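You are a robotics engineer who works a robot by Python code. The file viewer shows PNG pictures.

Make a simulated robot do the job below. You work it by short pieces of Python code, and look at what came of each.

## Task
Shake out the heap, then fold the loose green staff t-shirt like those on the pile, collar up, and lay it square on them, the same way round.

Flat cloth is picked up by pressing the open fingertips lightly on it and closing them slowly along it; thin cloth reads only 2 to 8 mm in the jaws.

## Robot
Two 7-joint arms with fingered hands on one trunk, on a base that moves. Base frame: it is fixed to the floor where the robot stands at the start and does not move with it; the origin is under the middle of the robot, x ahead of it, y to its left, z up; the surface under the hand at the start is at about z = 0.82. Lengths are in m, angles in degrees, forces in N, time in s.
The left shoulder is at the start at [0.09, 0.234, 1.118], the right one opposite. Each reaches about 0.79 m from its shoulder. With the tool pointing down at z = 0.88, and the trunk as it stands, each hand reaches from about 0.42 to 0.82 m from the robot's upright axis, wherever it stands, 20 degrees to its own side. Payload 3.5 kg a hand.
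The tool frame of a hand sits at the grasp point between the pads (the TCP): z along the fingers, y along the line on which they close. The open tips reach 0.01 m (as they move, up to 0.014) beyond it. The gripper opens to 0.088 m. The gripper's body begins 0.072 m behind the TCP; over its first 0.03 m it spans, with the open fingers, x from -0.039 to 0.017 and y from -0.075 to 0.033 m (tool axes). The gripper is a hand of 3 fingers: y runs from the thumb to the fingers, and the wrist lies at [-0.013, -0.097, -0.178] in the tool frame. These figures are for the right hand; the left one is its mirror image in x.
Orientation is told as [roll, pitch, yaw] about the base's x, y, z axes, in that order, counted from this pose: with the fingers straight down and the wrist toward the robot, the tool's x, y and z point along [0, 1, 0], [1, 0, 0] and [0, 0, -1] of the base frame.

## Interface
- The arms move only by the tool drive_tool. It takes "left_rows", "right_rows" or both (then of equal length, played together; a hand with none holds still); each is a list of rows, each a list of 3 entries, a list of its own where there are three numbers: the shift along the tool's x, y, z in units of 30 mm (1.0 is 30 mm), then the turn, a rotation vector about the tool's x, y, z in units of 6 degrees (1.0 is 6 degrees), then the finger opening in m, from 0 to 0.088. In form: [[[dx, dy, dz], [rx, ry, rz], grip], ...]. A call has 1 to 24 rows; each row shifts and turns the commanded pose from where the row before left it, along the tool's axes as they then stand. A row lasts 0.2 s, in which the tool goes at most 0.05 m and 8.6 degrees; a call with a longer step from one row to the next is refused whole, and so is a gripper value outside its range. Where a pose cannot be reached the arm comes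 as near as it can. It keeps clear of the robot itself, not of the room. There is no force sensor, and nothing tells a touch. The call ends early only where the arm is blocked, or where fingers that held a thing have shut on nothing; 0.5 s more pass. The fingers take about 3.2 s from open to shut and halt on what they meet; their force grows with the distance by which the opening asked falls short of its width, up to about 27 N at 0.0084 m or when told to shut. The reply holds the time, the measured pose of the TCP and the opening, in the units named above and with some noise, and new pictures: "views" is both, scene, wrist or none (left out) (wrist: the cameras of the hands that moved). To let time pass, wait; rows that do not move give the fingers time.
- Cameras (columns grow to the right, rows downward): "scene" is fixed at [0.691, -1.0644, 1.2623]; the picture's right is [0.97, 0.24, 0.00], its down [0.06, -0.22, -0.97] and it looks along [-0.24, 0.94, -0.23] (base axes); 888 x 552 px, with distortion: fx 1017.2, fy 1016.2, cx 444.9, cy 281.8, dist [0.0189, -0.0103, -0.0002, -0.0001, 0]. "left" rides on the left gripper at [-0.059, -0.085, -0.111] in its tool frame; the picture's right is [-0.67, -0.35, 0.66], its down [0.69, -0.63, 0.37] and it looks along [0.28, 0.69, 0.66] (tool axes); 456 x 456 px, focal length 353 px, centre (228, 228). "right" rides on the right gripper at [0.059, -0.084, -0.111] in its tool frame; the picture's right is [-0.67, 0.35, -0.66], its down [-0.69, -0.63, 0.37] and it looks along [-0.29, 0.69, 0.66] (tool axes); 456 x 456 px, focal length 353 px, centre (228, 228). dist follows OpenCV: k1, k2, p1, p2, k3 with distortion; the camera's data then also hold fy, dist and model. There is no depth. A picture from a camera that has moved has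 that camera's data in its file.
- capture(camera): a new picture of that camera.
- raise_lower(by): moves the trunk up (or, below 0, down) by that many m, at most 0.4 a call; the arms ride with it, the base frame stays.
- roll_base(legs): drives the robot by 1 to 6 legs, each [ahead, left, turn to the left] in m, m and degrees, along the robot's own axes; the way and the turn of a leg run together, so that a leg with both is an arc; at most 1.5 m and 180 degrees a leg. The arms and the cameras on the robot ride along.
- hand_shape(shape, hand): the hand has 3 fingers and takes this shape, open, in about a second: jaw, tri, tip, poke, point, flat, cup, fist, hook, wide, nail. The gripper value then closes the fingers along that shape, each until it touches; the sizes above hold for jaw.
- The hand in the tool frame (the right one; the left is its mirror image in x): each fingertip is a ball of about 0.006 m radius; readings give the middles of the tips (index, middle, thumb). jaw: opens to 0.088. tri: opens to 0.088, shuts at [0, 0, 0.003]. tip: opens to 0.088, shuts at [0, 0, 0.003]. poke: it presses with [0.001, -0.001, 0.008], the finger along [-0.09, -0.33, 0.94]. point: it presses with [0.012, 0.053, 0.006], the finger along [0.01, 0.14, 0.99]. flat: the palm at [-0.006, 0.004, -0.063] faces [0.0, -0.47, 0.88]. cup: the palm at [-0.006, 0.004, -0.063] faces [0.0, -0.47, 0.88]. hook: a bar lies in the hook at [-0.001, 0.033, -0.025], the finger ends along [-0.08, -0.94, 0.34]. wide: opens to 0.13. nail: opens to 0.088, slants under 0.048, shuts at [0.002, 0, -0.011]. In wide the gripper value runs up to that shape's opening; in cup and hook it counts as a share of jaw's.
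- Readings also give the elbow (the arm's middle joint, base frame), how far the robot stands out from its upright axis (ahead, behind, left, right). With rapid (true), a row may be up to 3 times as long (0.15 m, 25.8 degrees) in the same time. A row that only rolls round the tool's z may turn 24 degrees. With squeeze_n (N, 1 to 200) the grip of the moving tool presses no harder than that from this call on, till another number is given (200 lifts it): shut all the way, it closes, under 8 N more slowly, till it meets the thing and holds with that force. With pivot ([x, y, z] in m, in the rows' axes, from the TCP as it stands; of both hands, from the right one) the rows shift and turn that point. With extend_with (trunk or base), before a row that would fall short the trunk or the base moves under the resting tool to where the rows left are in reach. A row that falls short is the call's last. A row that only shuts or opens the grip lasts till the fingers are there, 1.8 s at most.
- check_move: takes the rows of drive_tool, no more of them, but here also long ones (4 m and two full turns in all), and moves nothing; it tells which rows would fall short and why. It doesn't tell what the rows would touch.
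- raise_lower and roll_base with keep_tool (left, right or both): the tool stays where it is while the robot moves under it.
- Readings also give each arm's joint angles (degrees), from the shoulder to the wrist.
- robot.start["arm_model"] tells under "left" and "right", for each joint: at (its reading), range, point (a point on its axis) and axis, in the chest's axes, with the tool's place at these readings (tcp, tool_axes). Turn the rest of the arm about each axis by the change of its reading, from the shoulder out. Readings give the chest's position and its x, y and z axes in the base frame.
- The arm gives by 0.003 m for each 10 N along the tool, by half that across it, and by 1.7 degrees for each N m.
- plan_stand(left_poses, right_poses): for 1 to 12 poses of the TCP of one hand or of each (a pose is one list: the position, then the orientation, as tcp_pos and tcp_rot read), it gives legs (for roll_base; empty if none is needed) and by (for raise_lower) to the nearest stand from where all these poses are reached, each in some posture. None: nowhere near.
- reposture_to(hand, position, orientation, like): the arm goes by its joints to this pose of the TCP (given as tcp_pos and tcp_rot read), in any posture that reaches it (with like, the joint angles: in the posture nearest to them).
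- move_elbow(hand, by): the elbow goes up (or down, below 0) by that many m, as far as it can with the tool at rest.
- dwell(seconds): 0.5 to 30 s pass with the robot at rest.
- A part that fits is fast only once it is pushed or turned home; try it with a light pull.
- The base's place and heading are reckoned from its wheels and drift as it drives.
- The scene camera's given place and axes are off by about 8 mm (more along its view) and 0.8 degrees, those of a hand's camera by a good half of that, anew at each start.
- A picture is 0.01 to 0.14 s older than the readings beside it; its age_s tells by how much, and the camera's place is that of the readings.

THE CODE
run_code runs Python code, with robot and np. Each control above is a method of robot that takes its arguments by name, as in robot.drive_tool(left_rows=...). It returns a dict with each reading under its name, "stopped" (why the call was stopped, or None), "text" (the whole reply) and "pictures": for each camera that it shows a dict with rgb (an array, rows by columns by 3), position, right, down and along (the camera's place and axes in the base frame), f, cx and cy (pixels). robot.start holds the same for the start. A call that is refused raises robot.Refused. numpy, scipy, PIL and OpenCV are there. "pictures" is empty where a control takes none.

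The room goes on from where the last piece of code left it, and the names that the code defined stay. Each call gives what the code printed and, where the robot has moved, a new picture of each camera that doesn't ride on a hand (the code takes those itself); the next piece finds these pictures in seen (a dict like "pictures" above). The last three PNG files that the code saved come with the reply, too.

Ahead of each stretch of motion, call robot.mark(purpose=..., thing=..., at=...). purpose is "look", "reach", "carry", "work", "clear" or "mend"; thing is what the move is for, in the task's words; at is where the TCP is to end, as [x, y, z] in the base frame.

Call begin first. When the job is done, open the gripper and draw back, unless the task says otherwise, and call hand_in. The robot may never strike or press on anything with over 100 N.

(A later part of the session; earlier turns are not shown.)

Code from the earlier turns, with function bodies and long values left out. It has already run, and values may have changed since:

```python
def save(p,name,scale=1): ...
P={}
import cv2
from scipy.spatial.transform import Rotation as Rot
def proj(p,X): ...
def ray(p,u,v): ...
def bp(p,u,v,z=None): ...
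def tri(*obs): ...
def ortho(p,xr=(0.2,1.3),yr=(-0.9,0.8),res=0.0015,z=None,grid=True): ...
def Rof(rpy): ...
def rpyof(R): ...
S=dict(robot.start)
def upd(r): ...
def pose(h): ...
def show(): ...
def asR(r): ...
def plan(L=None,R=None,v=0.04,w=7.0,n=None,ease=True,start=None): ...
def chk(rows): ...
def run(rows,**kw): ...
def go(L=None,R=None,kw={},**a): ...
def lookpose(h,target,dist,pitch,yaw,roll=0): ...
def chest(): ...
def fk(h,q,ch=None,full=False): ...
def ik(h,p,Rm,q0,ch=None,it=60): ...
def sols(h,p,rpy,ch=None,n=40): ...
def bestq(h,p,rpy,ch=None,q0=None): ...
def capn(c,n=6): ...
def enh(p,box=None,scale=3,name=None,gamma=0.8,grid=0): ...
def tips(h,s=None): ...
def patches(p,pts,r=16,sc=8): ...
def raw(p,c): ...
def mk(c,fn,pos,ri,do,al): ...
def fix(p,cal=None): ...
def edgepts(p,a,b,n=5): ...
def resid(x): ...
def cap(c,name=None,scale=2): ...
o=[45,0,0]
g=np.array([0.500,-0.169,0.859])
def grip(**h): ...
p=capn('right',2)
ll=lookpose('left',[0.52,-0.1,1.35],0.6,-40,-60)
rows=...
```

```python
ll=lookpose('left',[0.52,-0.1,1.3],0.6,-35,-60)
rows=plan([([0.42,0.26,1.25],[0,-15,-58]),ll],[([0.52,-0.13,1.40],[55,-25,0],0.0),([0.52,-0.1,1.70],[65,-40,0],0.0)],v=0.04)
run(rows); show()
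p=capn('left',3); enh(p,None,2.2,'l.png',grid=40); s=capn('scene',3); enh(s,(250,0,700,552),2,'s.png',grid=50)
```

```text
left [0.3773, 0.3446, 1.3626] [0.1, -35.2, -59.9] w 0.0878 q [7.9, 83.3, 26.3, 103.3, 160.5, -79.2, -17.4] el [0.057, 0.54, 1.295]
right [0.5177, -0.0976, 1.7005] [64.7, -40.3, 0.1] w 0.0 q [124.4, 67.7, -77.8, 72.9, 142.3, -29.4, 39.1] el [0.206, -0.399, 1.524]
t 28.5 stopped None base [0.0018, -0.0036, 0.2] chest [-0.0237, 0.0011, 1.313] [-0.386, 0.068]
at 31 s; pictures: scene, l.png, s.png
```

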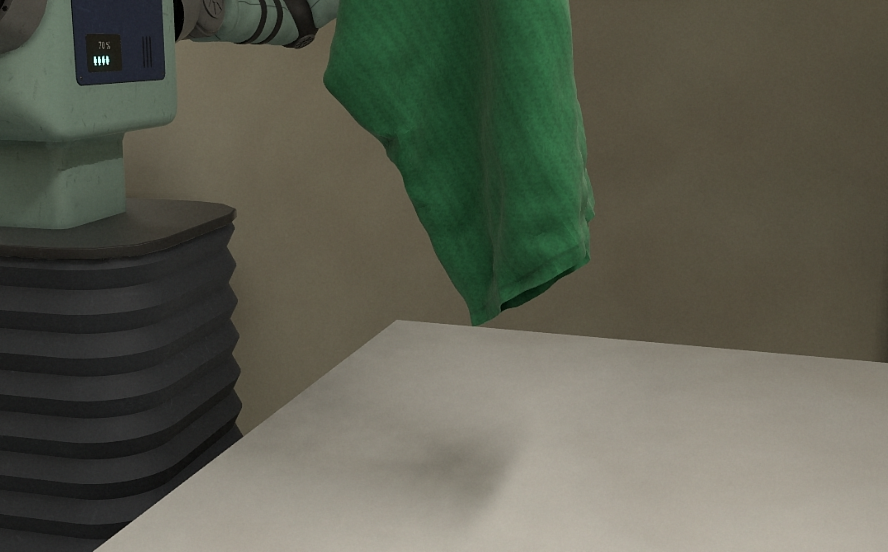

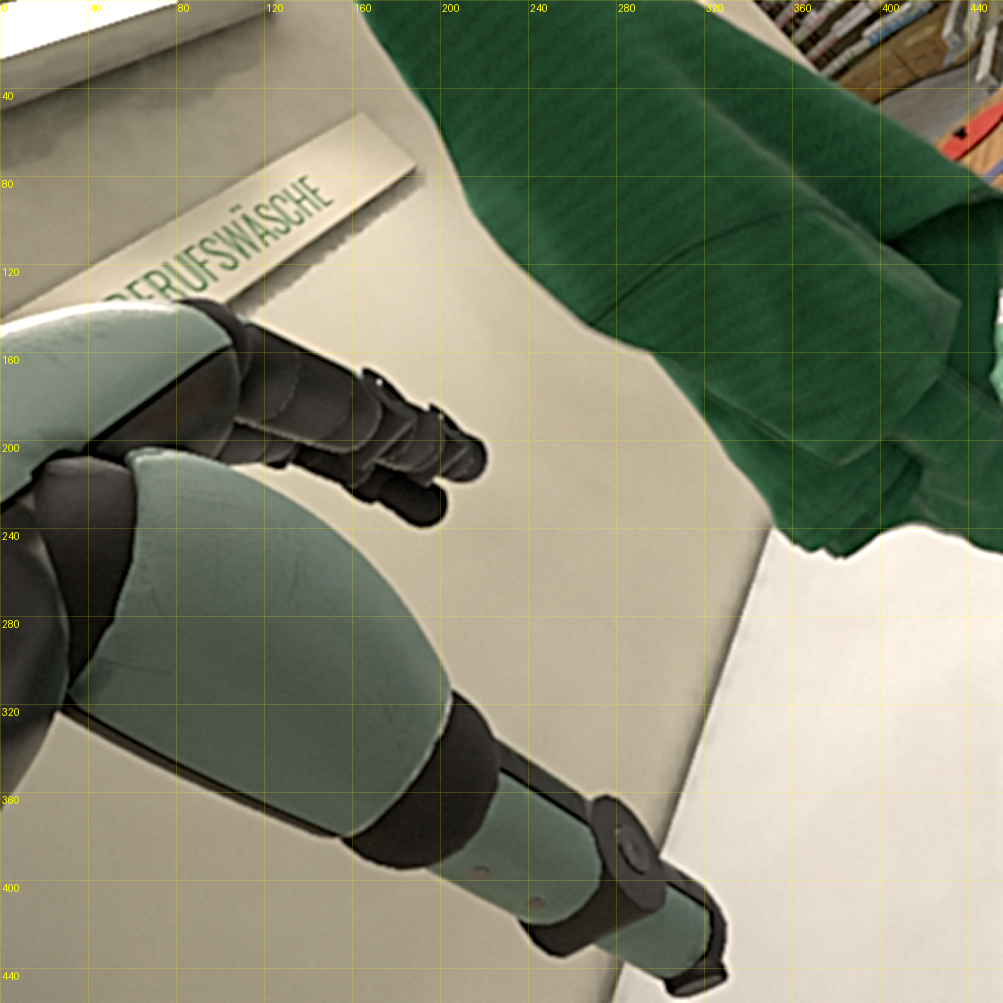

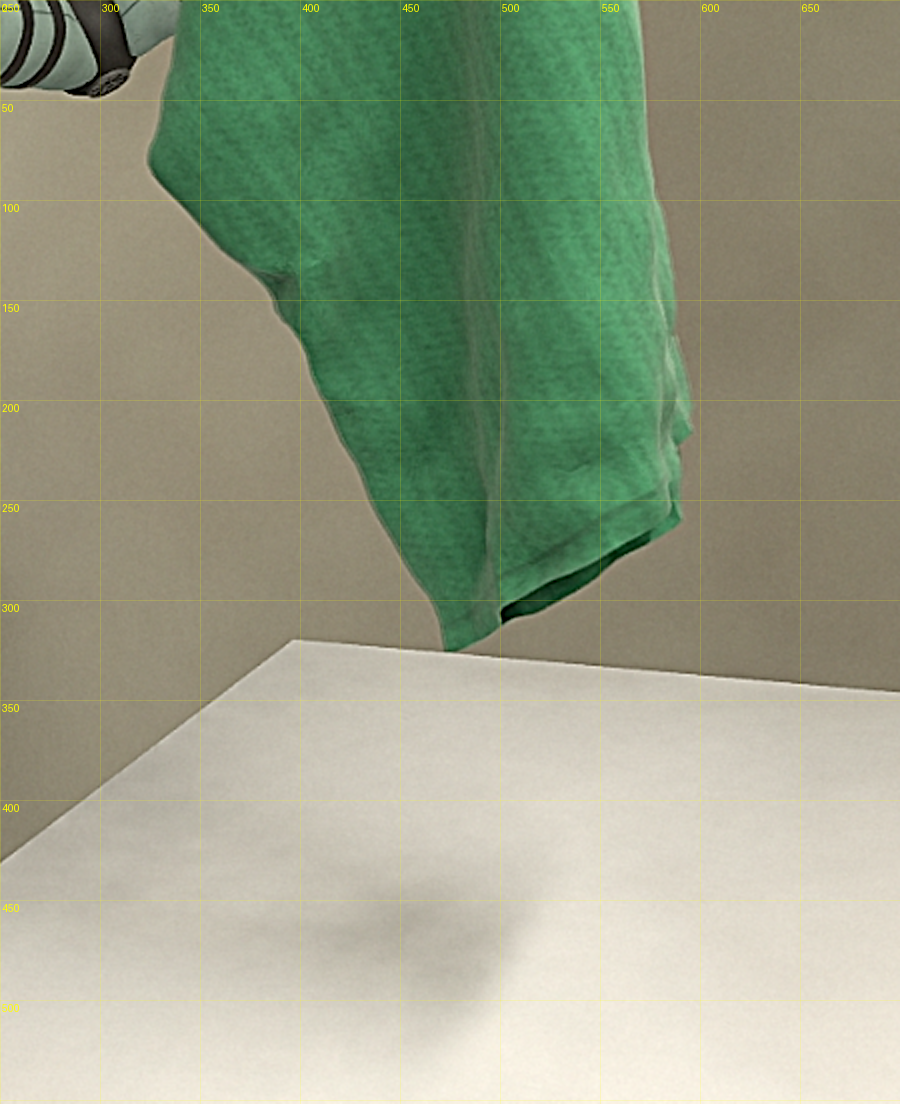

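```python
def upright(p,target=None,f=800,size=(1000,1000),gain=None):
    a=np.asarray(p['along']) if target is None else np.array(target)-p['position']; a=a/np.linalg.norm(a)
    ri=np.cross(a,[0,0,1]); ri/=np.linalg.norm(ri); do=np.cross(a,ri)
    U,V=np.meshgrid(np.arange(size[0]),np.arange(size[1]))
    D=a+((U-size[0]/2)/f)[...,None]*ri+((V-size[1]/2)/f)[...,None]*do
    uv=np.nan_to_num(proj(p,p['position']+D),nan=-100).astype(np.float32)-0.5
    im=cv2.remap(np.asarray(p['rgb'],np.float32),uv[...,0],uv[...,1],cv2.INTER_CUBIC)
    return dict(rgb=im,position=p['position'],right=ri,down=do,along=a,f=f,cx=size[0]/2,cy=size[1]/2)
def green(p,name=None,grid=100,hi=None,box=None,scale=1):
    a=np.asarray(p['rgb'],float)
    if box is None: box=(0,0,a.shape[1],a.shape[0])
    a=a[box[1]:box[3],box[0]:box[2]]
    m=(a[...,1]>1.35*a[...,0])&(a[...,1]>25)
    hi=hi or (np.percentile(a[...,1][m],98)*1.15 if m.sum()>50 else 190)
    q=dict(rgb=np.asarray(p['rgb'],float)*190/hi)
    return enh(q,box,scale,name,gamma=1.0,grid=grid)
p=capn('left',6); ul=upright(p,f=750); green(ul,'l.png')
p=capn('right',3); ur=upright(p,f=600); green(ur,'r.png')
print(proj(ul,np.array([[0.52,-0.1,z] for z in(1.7,1.6,1.5,1.4,1.3,1.2,1.1,1.0)])))
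```

```text
[[826.011 -77.831]
 [816.202  87.644]
 [806.966 243.451]
 [798.254 390.416]
 [790.023 529.268]
 [782.234 660.662]
 [774.852 785.183]
 [767.847 903.357]]
at 31 s; pictures: l.png, r.png
```

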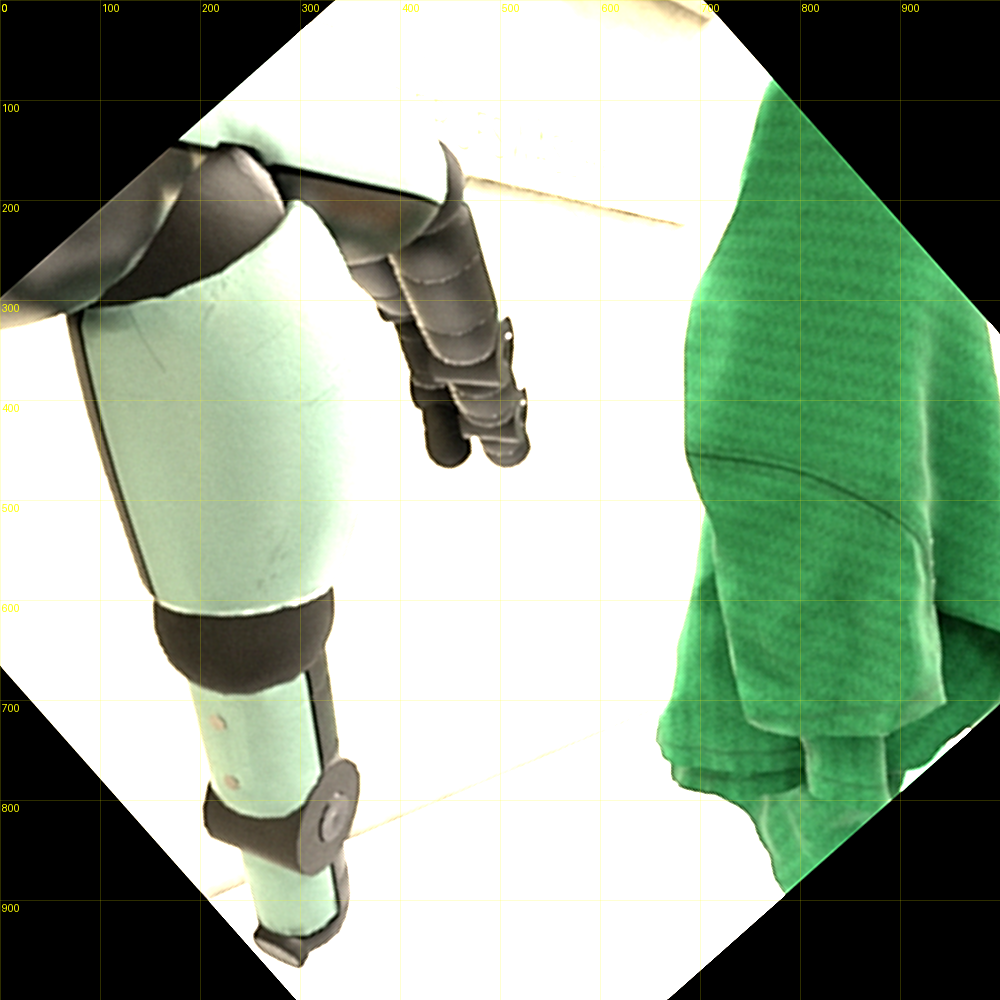

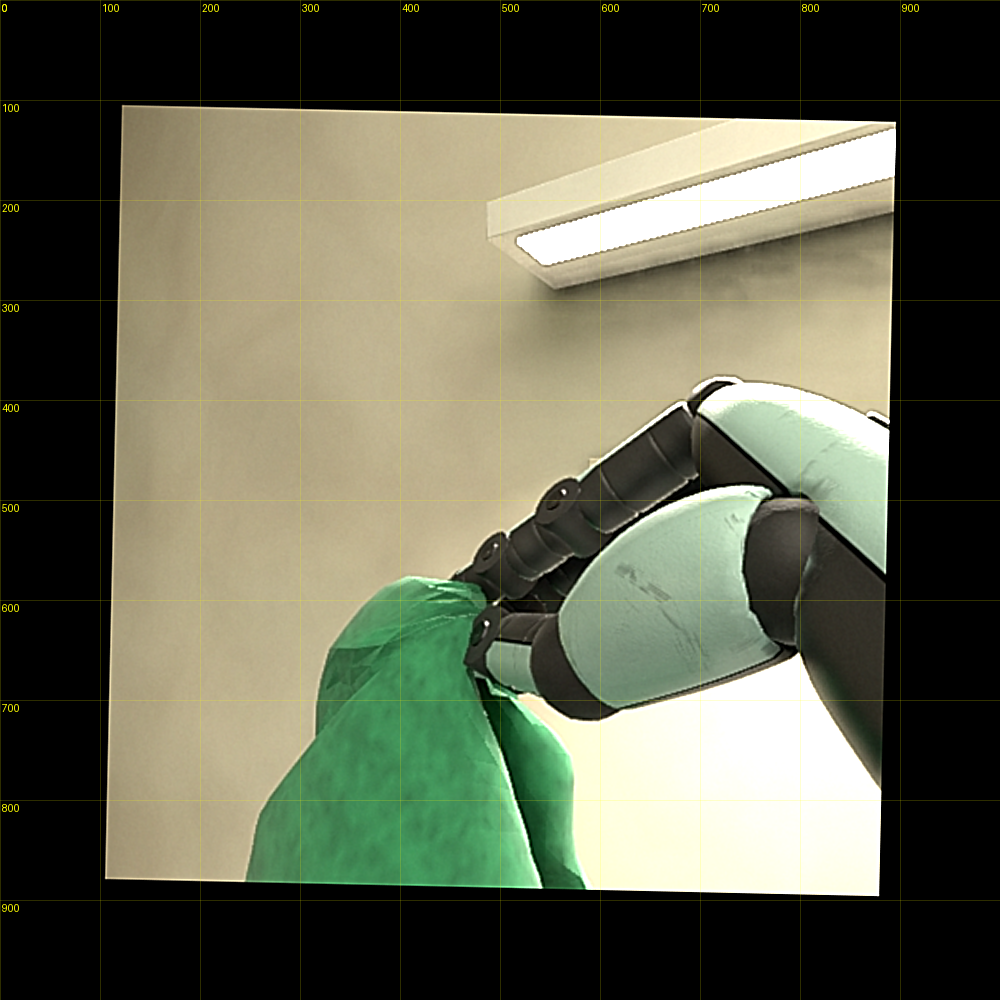

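```python
for roll,pt,yw in[(-65,-25,-15),(-65,-25,-30),(-45,-35,-35),(-45,-35,-45),(-30,-40,-50),(-65,-25,-45),(-80,-10,-35)]:
  for d in(0.5,0.58):
    q=lookpose('left',[0.52,-0.1,1.47],d,pt,yw,roll); print(d,q,bestq('left',*q))
```

```text
0.5 (array([0.346, 0.215, 1.375]), [-65, -25, -15]) (18, array([  8.,  76.,  19., 126., 145., -45.,  33.]), array([0.062, 0.535, 1.254]))
0.58 (array([0.302, 0.282, 1.368]), [-65, -25, -15]) (19, array([ 13.,  48.,  41., 124., 145., -90.,  60.]), array([0.09 , 0.476, 1.137]))
0.5 (array([0.433, 0.249, 1.375]), [-65, -25, -30]) (15, array([ 41.,  46.,  15.,  92., 149., -99.,  47.]), array([0.216, 0.437, 1.187]))
0.58 (array([0.408, 0.325, 1.368]), [-65, -25, -30]) (1, array([  34.,   55.,   19.,   85.,  163., -107.,   43.]), array([0.177, 0.476, 1.202]))
0.5 (array([0.427, 0.254, 1.404]), [-45, -35, -35]) (21, array([ 43.,  51.,  16.,  97., 143., -97.,  37.]), array([0.214, 0.453, 1.213]))
0.58 (array([0.397, 0.329, 1.402]), [-45, -35, -35]) (7, array([  35.,   60.,   23.,   91.,  157., -103.,   32.]), array([0.169, 0.49 , 1.224]))
0.5 (array([0.489, 0.265, 1.404]), [-45, -35, -45]) (9, array([  59.,   49.,    6.,   68.,  155., -111.,   26.]), array([0.262, 0.425, 1.263]))
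0.58 (array([0.473, 0.343, 1.402]), [-45, -35, -45]) (0, array([  60.,   51.,   16.,   57.,  164., -133.,   35.]), array([0.256, 0.435, 1.276]))
0.5 (array([0.475, 0.267, 1.424]), [-30, -40, -50]) (15, array([  57.,   52.,    8.,   78.,  149., -105.,   19.]), array([0.249, 0.44 , 1.264]))
0.58 (array([0.453, 0.344, 1.424]), [-30, -40, -50]) (1, array([  54.,   61.,    9.,   69.,  163., -114.,   17.]), array([0.218, 0.473, 1.282]))
0.5 (array([0.526, 0.26 , 1.375]), [-65, -25, -45]) (0, array([  73.,   39.,   10.,   34.,  164., -141.,   44.]), array([0.305, 0.366, 1.304]))
0.58 (array([0.522, 0.339, 1.368]), [-65, -25, -45]) None
0.5 (array([0.458, 0.255, 1.376]), [-80, -10, -35]) (2, array([  49.,   45.,    7.,   74.,  162., -112.,   62.]), array([0.244, 0.424, 1.215]))
0.58 (array([0.444, 0.333, 1.371]), [-80, -10, -35]) None
at 31 s; pictures: none, as the robot has not moved
```

```python
robot.mark(purpose="reach",thing="the other shoulder of the loose green t-shirt",at=[0.39,0.24,1.40])
rows=plan([([0.39,0.24,1.40],[-50,-33,-26])],None); run(rows); show()
l1=ul; p=capn('left',6); ul=upright(p,target=[0.52,-0.1,1.45],f=900); green(ul,'l.png'); l2=ul
print(proj(ul,np.array([[0.52,-0.1,z] for z in(1.7,1.6,1.5,1.4,1.3,1.2,1.1,1.0)])))
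```

```text
left [0.3895, 0.2395, 1.3998] [-50.2, -33.0, -25.9] w 0.0878 q [25.8, 73.9, 11.1, 111.6, 148.7, -62.0, 24.7] el [0.118, 0.522, 1.262]
right [0.5173, -0.0983, 1.7009] [64.8, -40.3, 0.1] w 0.0 q [124.6, 67.7, -77.8, 72.7, 142.4, -29.6, 39.3] el [0.206, -0.399, 1.523]
t 33.1 stopped None base [0.0018, -0.0036, 0.2] chest [-0.0234, 0.0007, 1.3116] [-0.386, 0.068]
[[ 500.      35.539]
 [ 500.     221.048]
 [ 500.     406.924]
 [ 500.     593.168]
 [ 500.     779.783]
 [ 500.     966.768]
 [ 500.    1154.125]
 [ 500.    1341.855]]
at 34 s; pictures: scene, l.png
```

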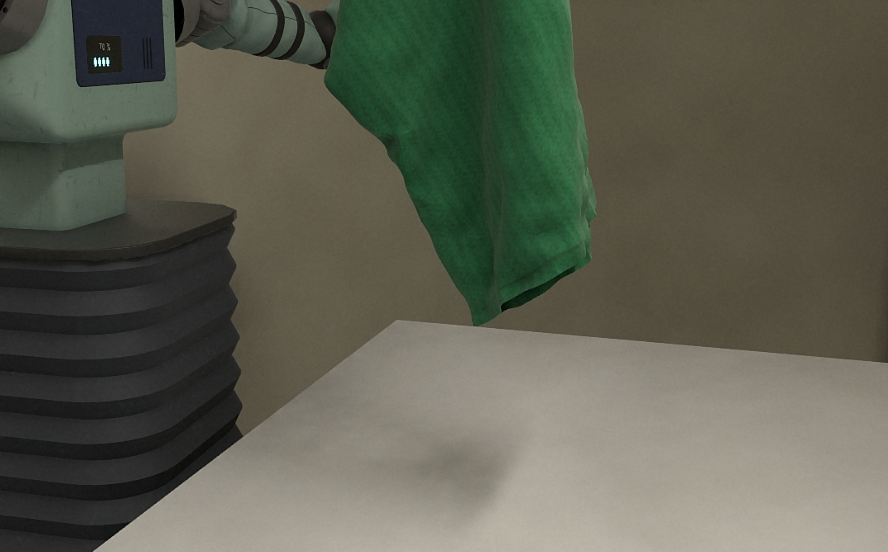

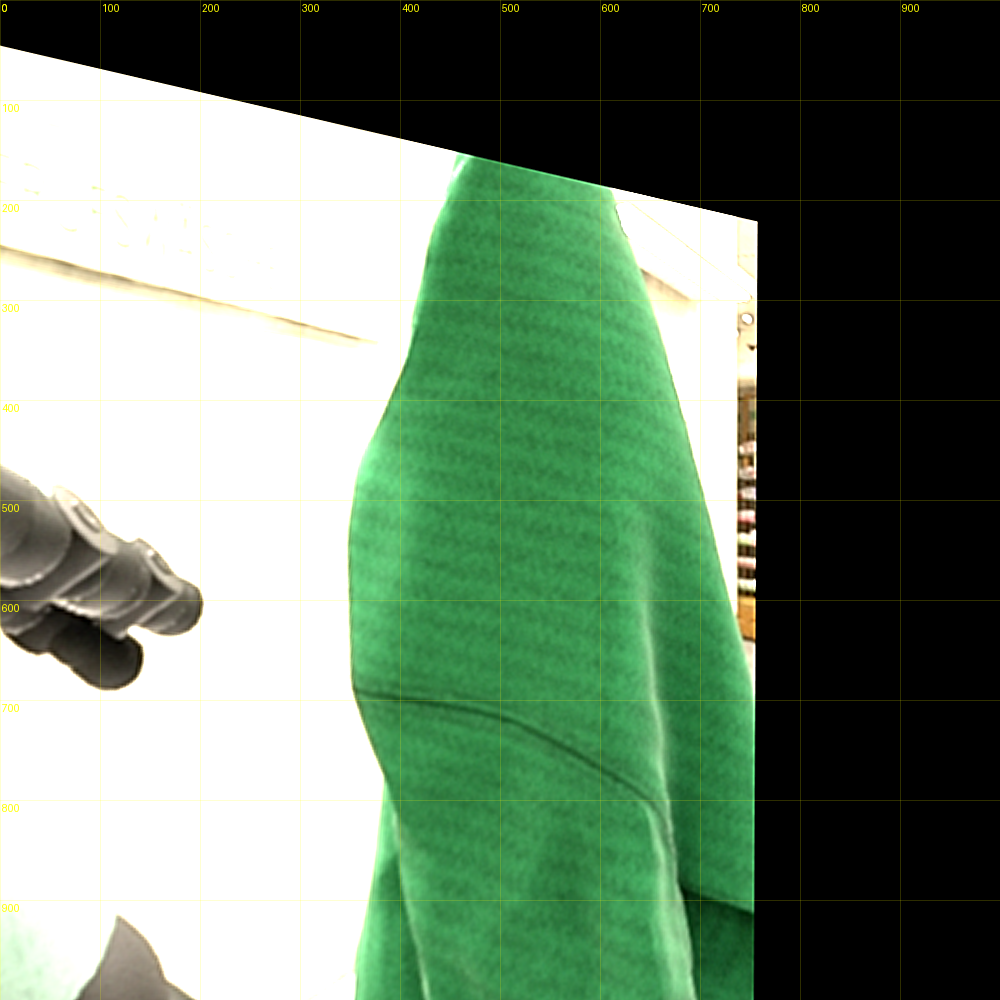

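```python
print(l1['position'],l2['position'])
print('shoulder',tri((l1,687,453),(l2,355,690)))
print('seam right',tri((l1,925,548),(l2,655,805)))
print('neck',tri((l1,695,290),(l2,362,460)))
print('armpit?',tri((l1,940,612),(l2,682,890)))
s=capn('scene',4)
print('hemcorner2',tri((l1,672,780),(s,595,214)))
for X in ([0.6,-0.05,1.35],[0.55,0,1.35]): print(proj(s,X))
enh(P['left'],None,2.2,'l.png',gamma=0.6,grid=40)
```

```text
[0.273 0.421 1.403] [0.302 0.331 1.448]
shoulder (array([ 0.563, -0.029,  1.357]), [7.302002451497373e-05, 7.302002451489442e-05])
seam right (array([ 0.43 , -0.094,  1.301]), [0.002015669348999219, 0.002015669348999238])
neck (array([ 0.582, -0.061,  1.471]), [6.429280706006997e-05, 6.429280706004297e-05])
armpit? (array([ 0.419, -0.099,  1.261]), [0.0012589503763761054, 0.0012589503763760835])
hemcorner2 (array([ 0.603, -0.07 ,  1.092]), [0.012346330064767198, 0.01234633006476687])
[593.504 -53.913]
[547.867 -48.86 ]
at 34 s; pictures: l.png
```

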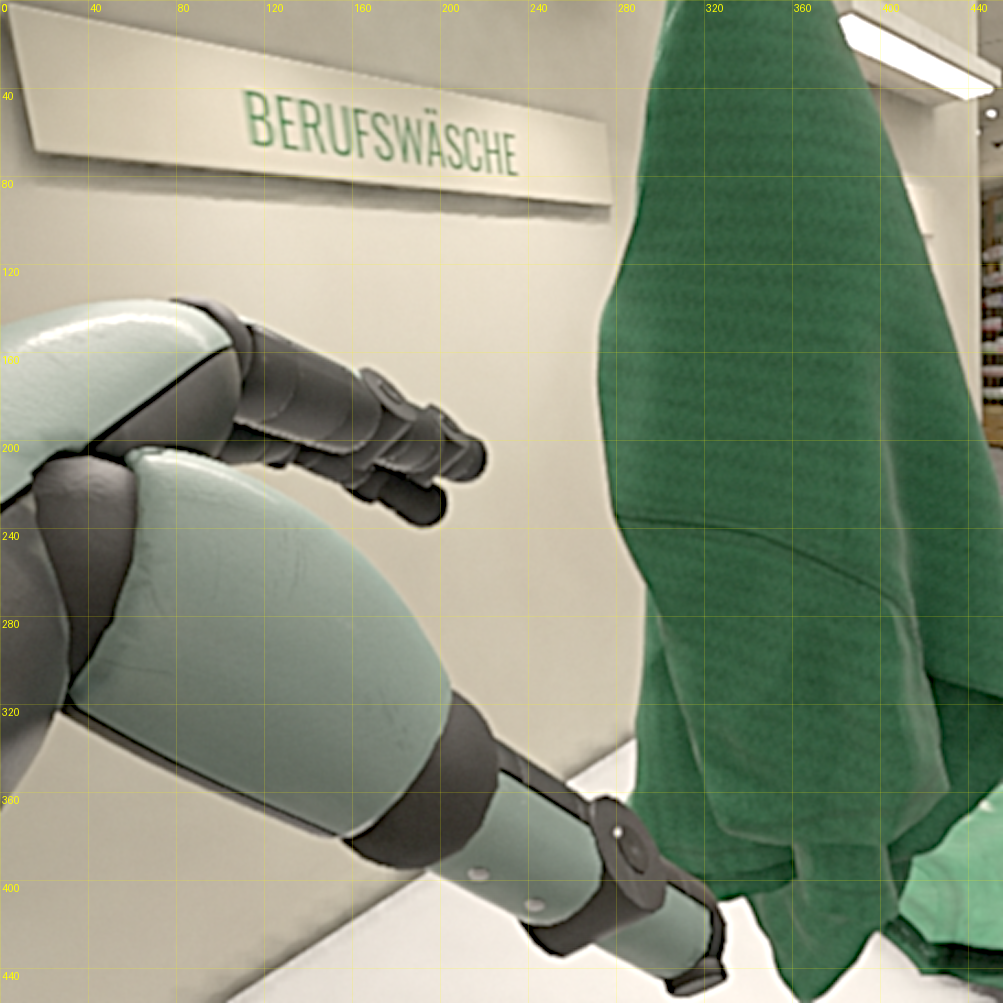

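```python
for p in([0.5,-0.15,1.62],[0.46,-0.12,1.6]):
  for yw in(40,55,70): print(p,yw,bestq('right',p,[65,-40,yw]))
for o in([-70,0,0],[-70,0,-10],[-80,0,-10],[-60,0,-10]):
  for p in([0.49,0.1,1.3],[0.47,-0.07,1.27]): print(p,o,bestq('left',p,o))
rows=plan([([0.49,0.13,1.31],[-70,0,-5])],[([0.48,-0.13,1.61],[65,-40,55])],w=5); r=chk(rows)
```

```text
[0.5, -0.15, 1.62] 40 (20, array([  95.,   35.,    9.,   41.,  144., -108.,   39.]), array([ 0.315, -0.312,  1.408]))
[0.5, -0.15, 1.62] 55 None
[0.5, -0.15, 1.62] 70 None
[0.46, -0.12, 1.6] 40 (25, array([ 83.,  32.,  10.,  67., 139., -98.,  47.]), array([ 0.324, -0.315,  1.345]))
[0.46, -0.12, 1.6] 55 (4, array([  92.,   32.,    4.,   45.,  160., -113.,   42.]), array([ 0.323, -0.298,  1.388]))
[0.46, -0.12, 1.6] 70 None
[0.49, 0.1, 1.3] [-70, 0, 0] (30, array([ 45.,  57., -24., 114.,  90., -49.,  93.]), array([0.214, 0.46 , 1.228]))
[0.47, -0.07, 1.27] [-70, 0, 0] (30, array([ 69.,  45., -59., 114.,  46., -45., 140.]), array([0.297, 0.375, 1.275]))
[0.49, 0.1, 1.3] [-70, 0, -10] (39, array([ 42.,  24.,   5., 105., 102., -93.,  83.]), array([0.245, 0.337, 1.13 ]))
[0.47, -0.07, 1.27] [-70, 0, -10] (37, array([ 55.,  32., -37., 107.,  73., -53.,  99.]), array([0.283, 0.341, 1.189]))
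[0.49, 0.1, 1.3] [-80, 0, -10] (39, array([ 42.,  51., -21., 105., 114., -47.,  67.]), array([0.215, 0.444, 1.197]))
[0.47, -0.07, 1.27] [-80, 0, -10] (37, array([ 49.,  30., -35., 107.,  71., -43.,  96.]), array([0.268, 0.34 , 1.163]))
[0.49, 0.1, 1.3] [-60, 0, -10] (38, array([ 53.,  57., -27., 106., 108., -60.,  76.]), array([0.234, 0.452, 1.253]))
[0.47, -0.07, 1.27] [-60, 0, -10] (37, array([ 61.,  33., -39., 107.,  76., -63., 102.]), array([0.297, 0.338, 1.218]))
13 rows: every row is in reach
left fingertips at the last pose, as now bent (base frame): [[0.539, 0.122, 1.314], [0.54, 0.126, 1.3], [0.44, 0.134, 1.31]]
right fingertips at the last pose, as now bent (base frame): [[0.474, -0.129, 1.614], [0.485, -0.124, 1.604], [0.474, -0.135, 1.601]]
at 34 s; pictures: scene
```

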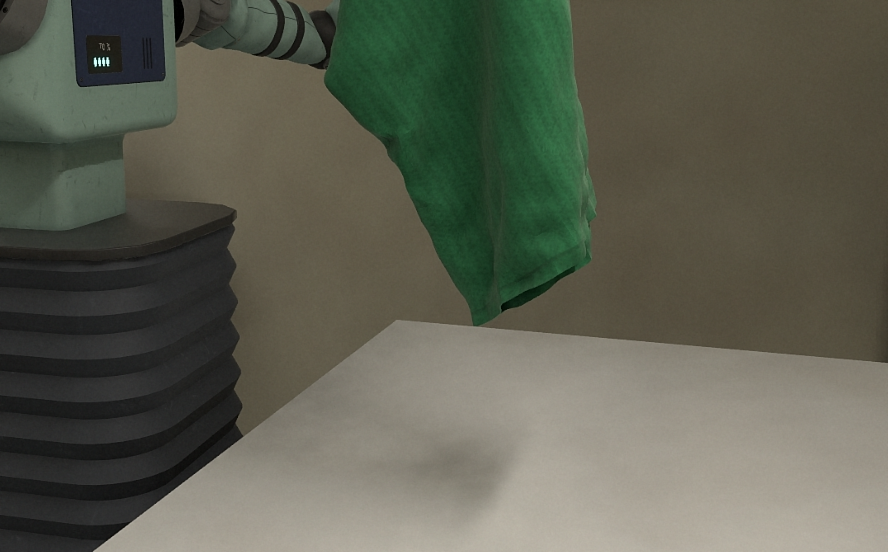

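```python
robot.mark(purpose="reach",thing="the other shoulder of the loose green t-shirt",at=[0.47,-0.05,1.26])
rows=plan([([0.50,0.15,1.31],[-70,0,-15])],[([0.46,-0.12,1.60],[65,-40,45])],w=5); run(rows); show()
import time
p=capn('left',6); l3=p; green(p,'l.png',grid=40,scale=2.2); s=capn('scene',4); s3=s; green(s,'s.png',grid=50,box=(250,0,700,500),scale=2)
```

```text
left [0.5005, 0.1497, 1.3102] [-69.9, 0.2, -15.1] w 0.0878 q [51.0, 64.5, -29.3, 97.0, 136.9, -54.8, 51.3] el [0.212, 0.475, 1.269]
right [0.4601, -0.1206, 1.5996] [65.3, -40.2, 44.6] w 0.0 q [85.4, 44.2, -11.6, 62.6, 160.4, -87.3, 32.8] el [0.307, -0.359, 1.37]
t 37.1 stopped None base [0.0018, -0.0036, 0.2] chest [-0.0218, 0.0004, 1.3112] [-0.386, 0.068]
at 40 s; pictures: scene, l.png, s.png
```

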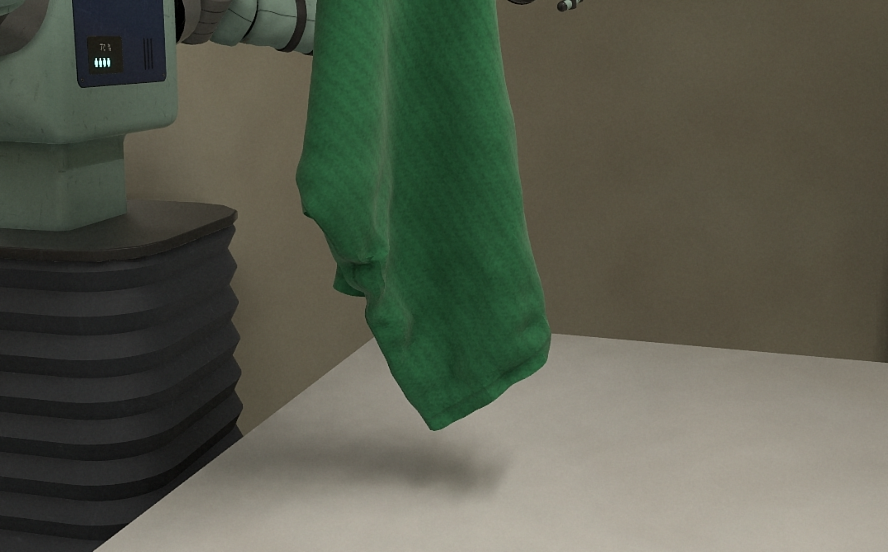

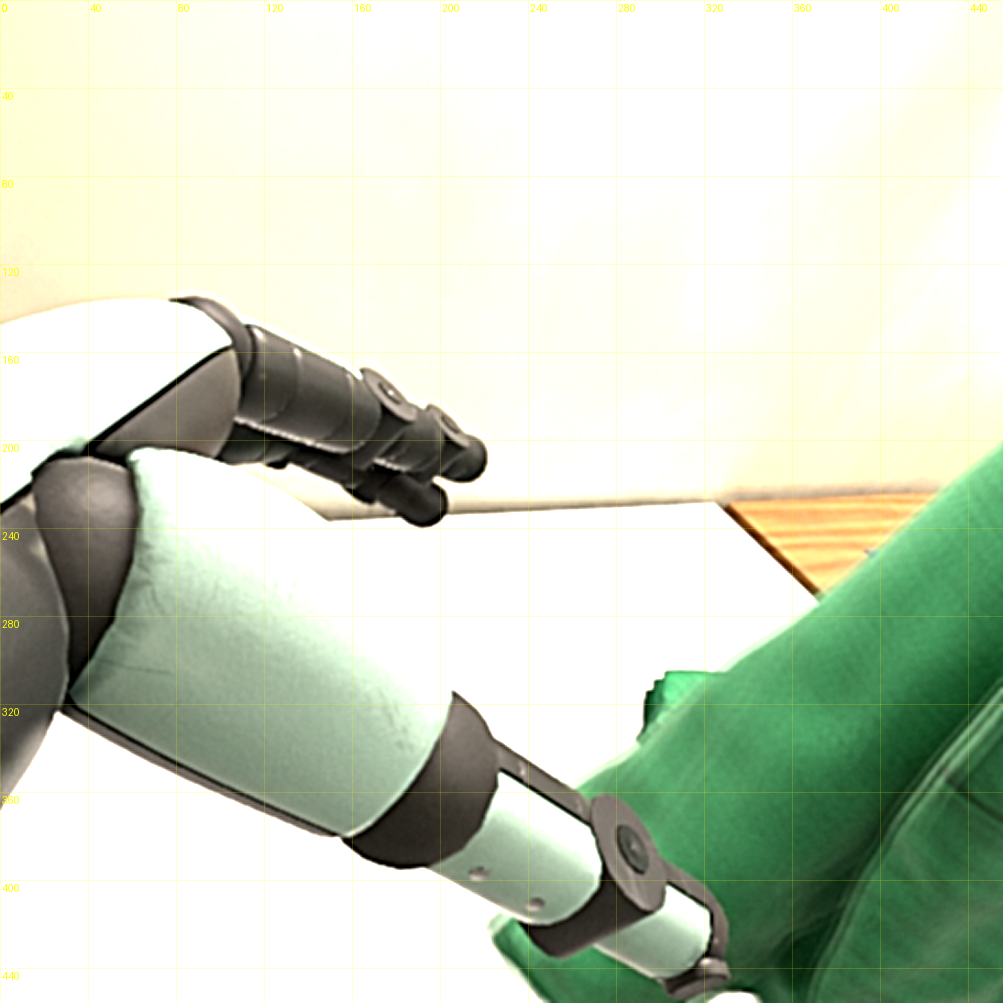

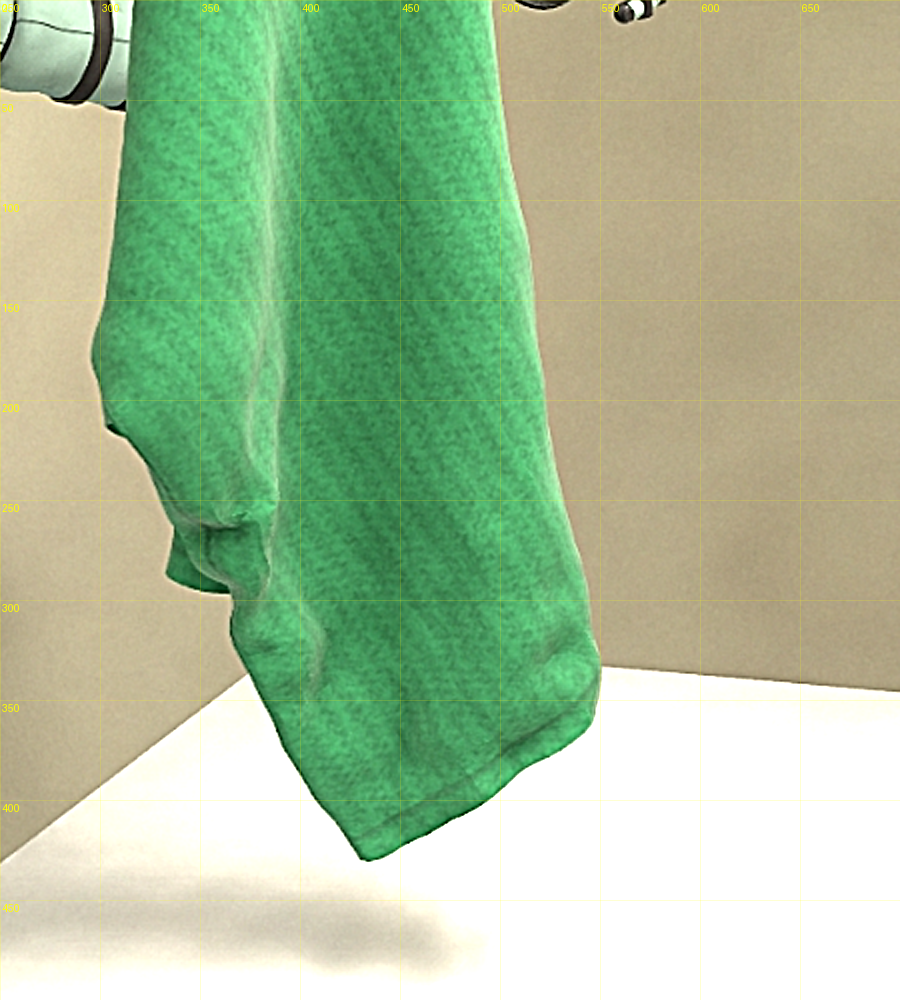

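```python
print(proj(l3,[0.443,-0.04,1.256]))
Rz=Rot.from_euler('z',44.5,degrees=True).as_matrix()
def moved(p,Rz,a,b):
    q=dict(p); q['position']=Rz@(p['position']-a)+b
    for k in('right','down','along'): q[k]=Rz@p[k]
    return q
a=np.array([0.5173,-0.0983,1.7009]); b=np.array(S['right_tcp_pos'])
m1,m2=moved(l1,Rz,a,b),moved(l2,Rz,a,b)
print(tri((m1,687,453),(m2,355,690),(l3,428,351)))
print('seam in',tri((m2,400,697),(l3,455,370)))
u=upright(l3,target=[0.46,-0.05,1.24],f=1200,size=(800,800)); green(u,'l.png')
```

```text
[432.814 350.442]
(array([ 0.445, -0.039,  1.255]), [0.0007679215592487427, 0.0006341897573401685, 0.0013917264130492042])
seam in (array([ 0.425, -0.056,  1.253]), [0.0029481693225071708, 0.0029481693225072805])
at 40 s; pictures: l.png
```

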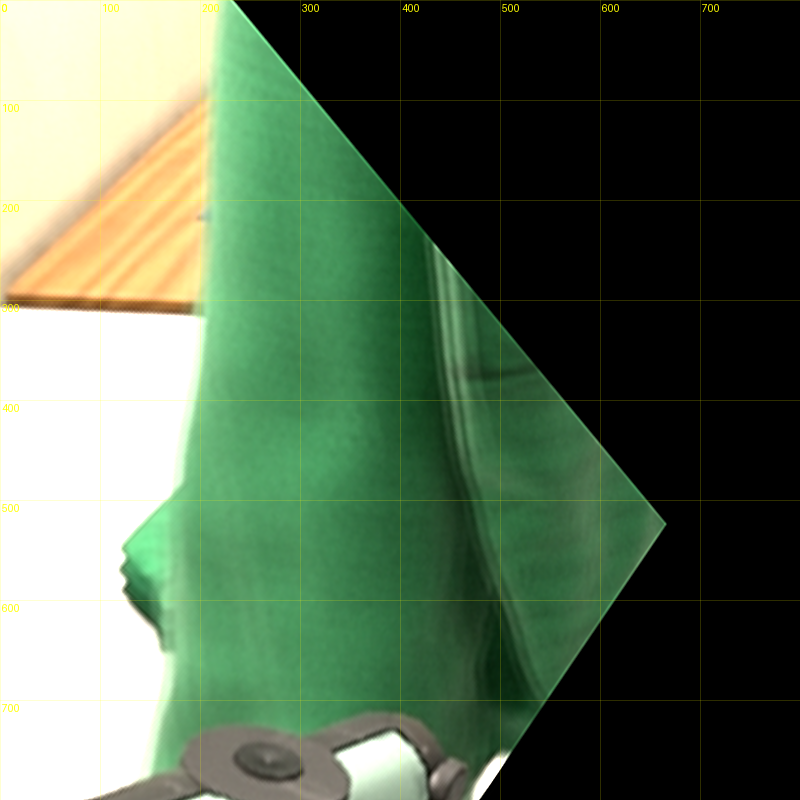

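```python
g=np.array([0.443,-0.057,1.278]); o=[-75,0,-22]; Rm=Rof(o); pre=g-0.06*Rm[:,2]
robot.mark(purpose="reach",thing="the other shoulder of the loose green t-shirt",at=g.tolist())
go([(pre,o,0.045)],None,v=0.03); show()
p=capn('left',5); l4=p; green(p,'l.png',grid=40,scale=2.2); print(proj(p,np.array([[0.445,-0.039,1.255],[0.452,-0.041,1.278],g])))
```

```text
left [0.4646, -0.0028, 1.2934] [-74.8, -0.1, -21.7] w 0.0443 q [58.9, 50.3, -42.4, 104.3, 116.6, -38.6, 62.9] el [0.267, 0.414, 1.249]
right [0.4598, -0.1215, 1.599] [65.3, -40.2, 44.5] w 0.0 q [85.2, 44.2, -11.6, 62.8, 160.4, -87.2, 32.8] el [0.307, -0.359, 1.369]
t 42.4 stopped None base [0.0018, -0.0036, 0.2] chest [-0.0218, -0.0003, 1.3112] [-0.386, 0.068]
[[271.295 361.061]
 [289.436 318.135]
 [317.928 322.947]]
at 43 s; pictures: scene, l.png
```

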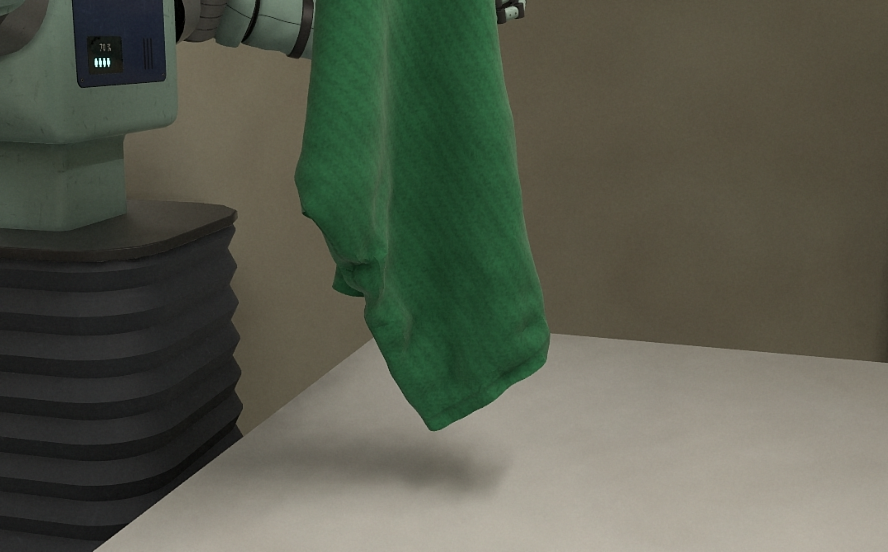

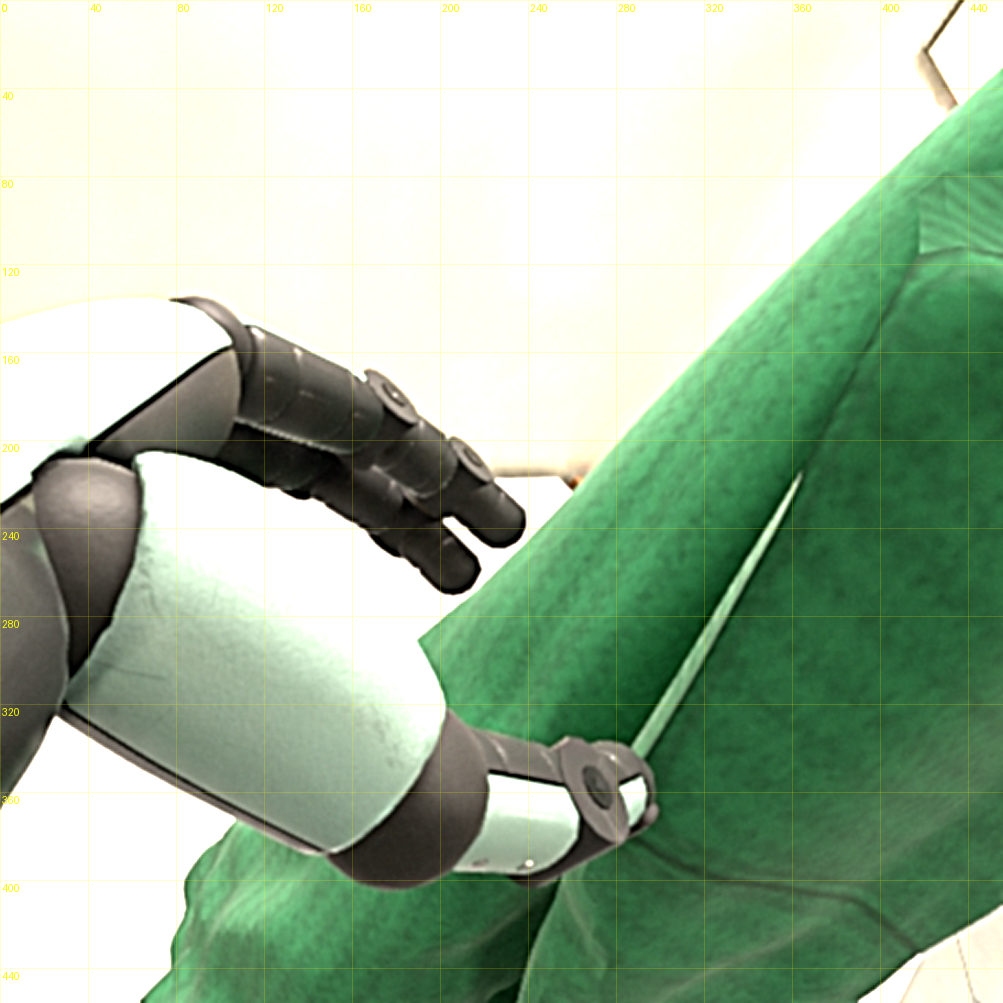

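```python
X,e=tri((l3,428,351),(l4,274,372)); print(X,e)
d=X-np.array([0.445,-0.039,1.255]); 
assert np.linalg.norm(d)<0.02
g2=g+d; print(g2)
go([(g2,o,0.045)],None,v=0.03); grip(left=0.0); show()
p=capn('left',3); green(p,'l.png',grid=40,scale=2)
```

```text
[ 0.443 -0.04   1.252] [0.002097357818497943, 0.002097357818497909]
[ 0.441 -0.058  1.275]
left [0.4409, -0.058, 1.2753] [-75.3, -0.3, -22.2] w 0.0 q [62.2, 45.8, -50.4, 107.6, 99.8, -30.0, 74.5] el [0.283, 0.39, 1.248]
right [0.4599, -0.1216, 1.599] [65.3, -40.2, 44.5] w 0.0 q [85.2, 44.2, -11.6, 62.8, 160.4, -87.2, 32.8] el [0.307, -0.359, 1.369]
t 46.7 stopped None base [0.0018, -0.0036, 0.2] chest [-0.0218, -0.0004, 1.3112] [-0.386, 0.068]
at 48 s; pictures: scene, l.png
```

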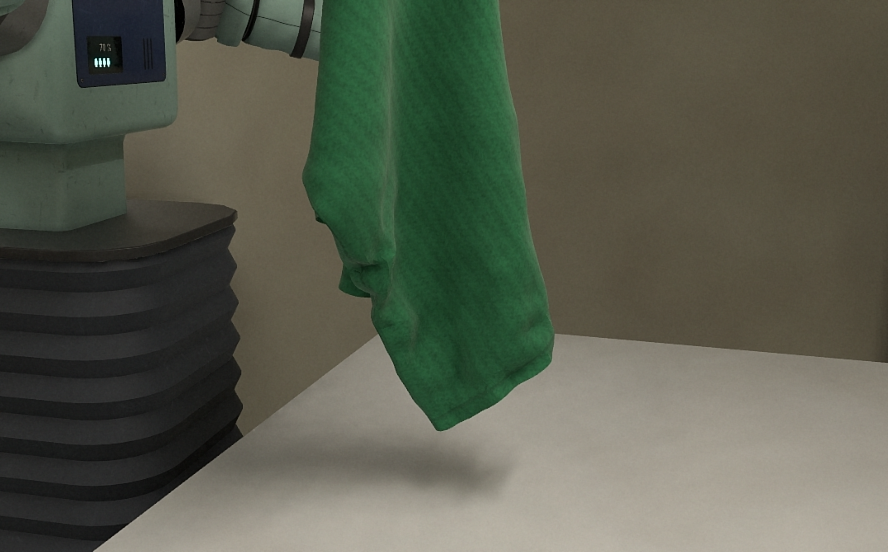

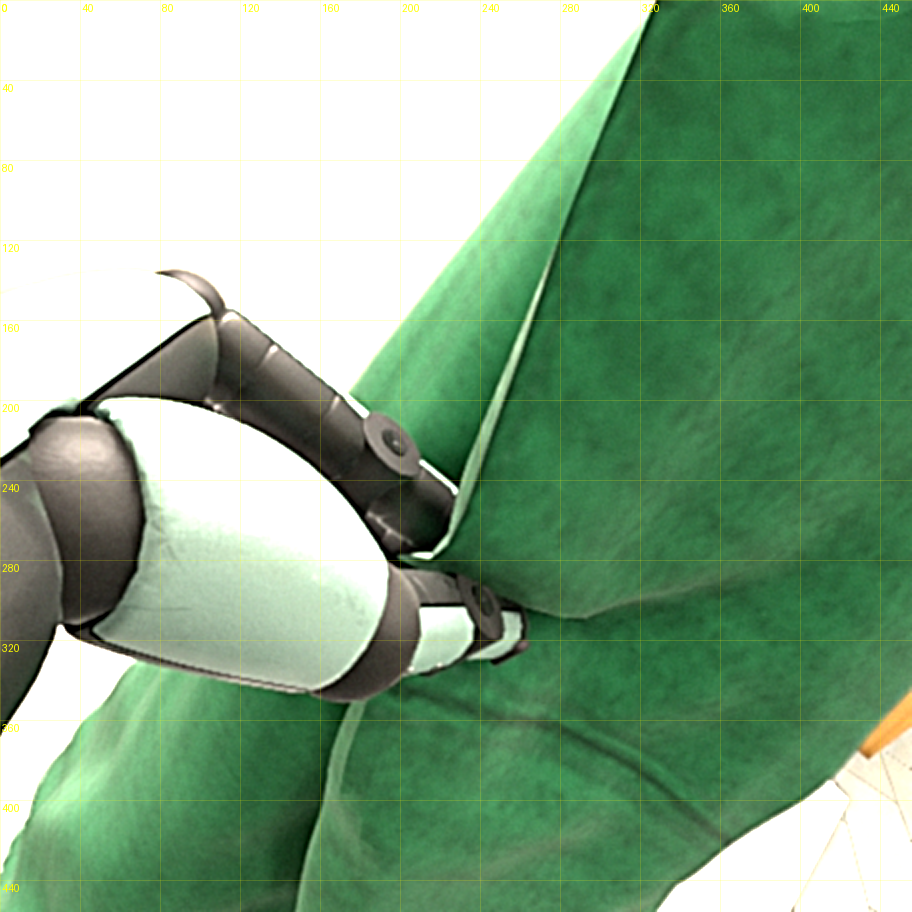

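```python
print(S['chest axes'],S['chest position'])
def chm(dz,bx=0,by=0,hd=0):
    l1_=np.arcsin(-np.array(S1c[1])[0][2]); l0_=np.arcsin(0.1922)
    f=dz/0.2; lean=max(0,l0_+(l1_-l0_)*f); cx=0.0305+(-0.0228-0.0305)*min(f,1.0)
    Rb=Rot.from_euler('z',hd,degrees=True).as_matrix()
    return np.array([bx,by,0])+Rb@np.array([cx,0,1.107+dz*1.02]),Rb@Rot.from_euler('y',lean).as_matrix()
S1c=(S['chest position'],S['chest axes'])
def mq(h,p,o,ch):
    b=bestq(h,p,o,ch); return '  -' if b is None else '%3d'%b[0]
for hd,bx in((0,0),(-30,-0.06),(-45,-0.1)):
  for z,dz,pt in((1.5,0.2,-45),(1.15,0.2,-20),(0.9,0.0,-10)):
    print('hd',hd,'z',z)
    for yr in(-0.45,-0.3,-0.15,0,0.15,0.3):
        ch=chm(dz,bx,0,hd)
        print('  y',yr,'L',[mq('left',[0.71,yr,z],[0,pt,yw],ch) for yw in(-30,-60,-90)],'R',[mq('right',[0.38,yr,z],[0,pt,yw],ch) for yw in(-30,-60,-90)])
```

```text
[[0.9999, 0.0, -0.0171], [0.0, 1.0, 0.0003], [0.0171, -0.0003, 0.9999]] [-0.0218, -0.0004, 1.3112]
hd 0 z 1.5
  y -0.45 L ['  -', '  -', '  -'] R [' 19', ' 14', '  3']
  y -0.3 L ['  -', '  -', '  -'] R [' 10', '  3', '  1']
  y -0.15 L ['  -', '  -', '  -'] R [' 12', '  2', '  0']
  y 0 L [' 36', '  -', '  -'] R ['  8', '  -', '  -']
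  y 0.15 L [' 45', '  -', '  -'] R [' 16', '  -', '  -']
  y 0.3 L [' 20', '  -', '  -'] R ['  -', '  -', '  -']
hd 0 z 1.15
  y -0.45 L ['  -', '  -', '  -'] R ['  8', ' 10', '  2']
  y -0.3 L ['  -', '  -', '  -'] R ['  -', '  1', '  0']
  y -0.15 L ['  -', '  -', '  -'] R ['  0', '  1', '  -']
  y 0 L [' 37', '  -', '  -'] R ['  4', '  5', '  -']
  y 0.15 L [' 50', '  -', '  -'] R ['  8', '  -', '  -']
  y 0.3 L [' 36', '  -', '  -'] R ['  -', '  -', '  -']
hd 0 z 0.9
  y -0.45 L ['  -', '  -', '  -'] R ['  5', '  7', '  0']
  y -0.3 L ['  -', '  -', '  -'] R ['  -', '  0', '  0']
  y -0.15 L ['  -', '  -', '  -'] R ['  0', '  0', '  -']
  y 0 L [' 52', ' 27', '  -'] R ['  1', '  1', '  -']
  y 0.15 L [' 65', ' 37', '  -'] R ['  8', '  -', '  -']
  y 0.3 L [' 57', '  -', '  -'] R ['  -', '  -', '  -']
hd -30 z 1.5
  y -0.45 L ['  -', '  -', '  -'] R [' 51', ' 51', ' 32']
  y -0.3 L ['  -', '  -', '  -'] R [' 43', ' 33', ' 13']
  y -0.15 L [' 45', '  -', '  -'] R [' 42', ' 25', '  -']
  y 0 L [' 66', ' 27', '  -'] R [' 27', '  -', '  -']
  y 0.15 L [' 65', '  -', '  -'] R ['  -', '  -', '  -']
  y 0.3 L [' 44', '  -', '  -'] R ['  -', '  -', '  -']
hd -30 z 1.15
  y -0.45 L ['  -', '  -', '  -'] R [' 47', ' 46', ' 20']
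  y -0.3 L ['  -', '  -', '  -'] R [' 37', ' 18', '  6']
  y -0.15 L [' 47', '  -', '  -'] R [' 35', '  8', '  3']
  y 0 L [' 69', ' 44', '  -'] R [' 15', '  -', '  -']
  y 0.15 L [' 71', ' 39', '  -'] R ['  -', '  -', '  -']
  y 0.3 L [' 56', '  -', '  -'] R ['  -', '  -', '  -']
hd -30 z 0.9
  y -0.45 L ['  -', '  -', '  -'] R [' 39', ' 40', '  5']
  y -0.3 L ['  -', '  -', '  -'] R [' 31', '  7', '  4']
  y -0.15 L [' 61', ' 46', '  -'] R [' 27', '  8', '  4']
  y 0 L [' 64', ' 61', '  -'] R [' 16', '  2', '  -']
  y 0.15 L [' 63', ' 53', '  -'] R ['  -', '  -', '  -']
  y 0.3 L [' 63', ' 24', '  -'] R ['  -', '  -', '  -']
hd -45 z 1.5
  y -0.45 L ['  -', '  -', '  -'] R [' 57', ' 39', '  -']
  y -0.3 L ['  -', '  -', '  -'] R [' 49', ' 30', '  -']
  y -0.15 L [' 55', '  -', '  -'] R [' 34', '  3', '  -']
  y 0 L [' 67', ' 29', '  -'] R [' 13', '  -', '  -']
  y 0.15 L [' 62', '  -', '  -'] R ['  -', '  -', '  -']
  y 0.3 L [' 32', '  -', '  -'] R ['  -', '  -', '  -']
hd -45 z 1.15
  y -0.45 L ['  -', '  -', '  -'] R [' 49', ' 35', '  -']
  y -0.3 L ['  -', '  -', '  -'] R [' 40', ' 24', '  -']
  y -0.15 L [' 58', ' 33', '  -'] R [' 22', '  3', '  -']
  y 0 L [' 70', ' 47', '  -'] R ['  -', '  -', '  -']
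  y 0.15 L [' 70', ' 35', '  -'] R ['  -', '  -', '  -']
  y 0.3 L [' 51', '  -', '  -'] R ['  -', '  -', '  -']
hd -45 z 0.9
  y -0.45 L ['  -', '  -', '  -'] R [' 54', ' 43', ' 24']
  y -0.3 L [' 28', '  -', '  -'] R [' 42', ' 29', ' 12']
  y -0.15 L [' 68', ' 52', '  -'] R [' 22', '  8', '  -']
  y 0 L [' 64', ' 59', '  -'] R ['  -', '  -', '  -']
  y 0.15 L [' 69', ' 48', '  -'] R ['  -', '  -', '  -']
  y 0.3 L [' 51', '  -', '  -'] R ['  -', '  -', '  -']
at 48 s; pictures: none, as the robot has not moved
```

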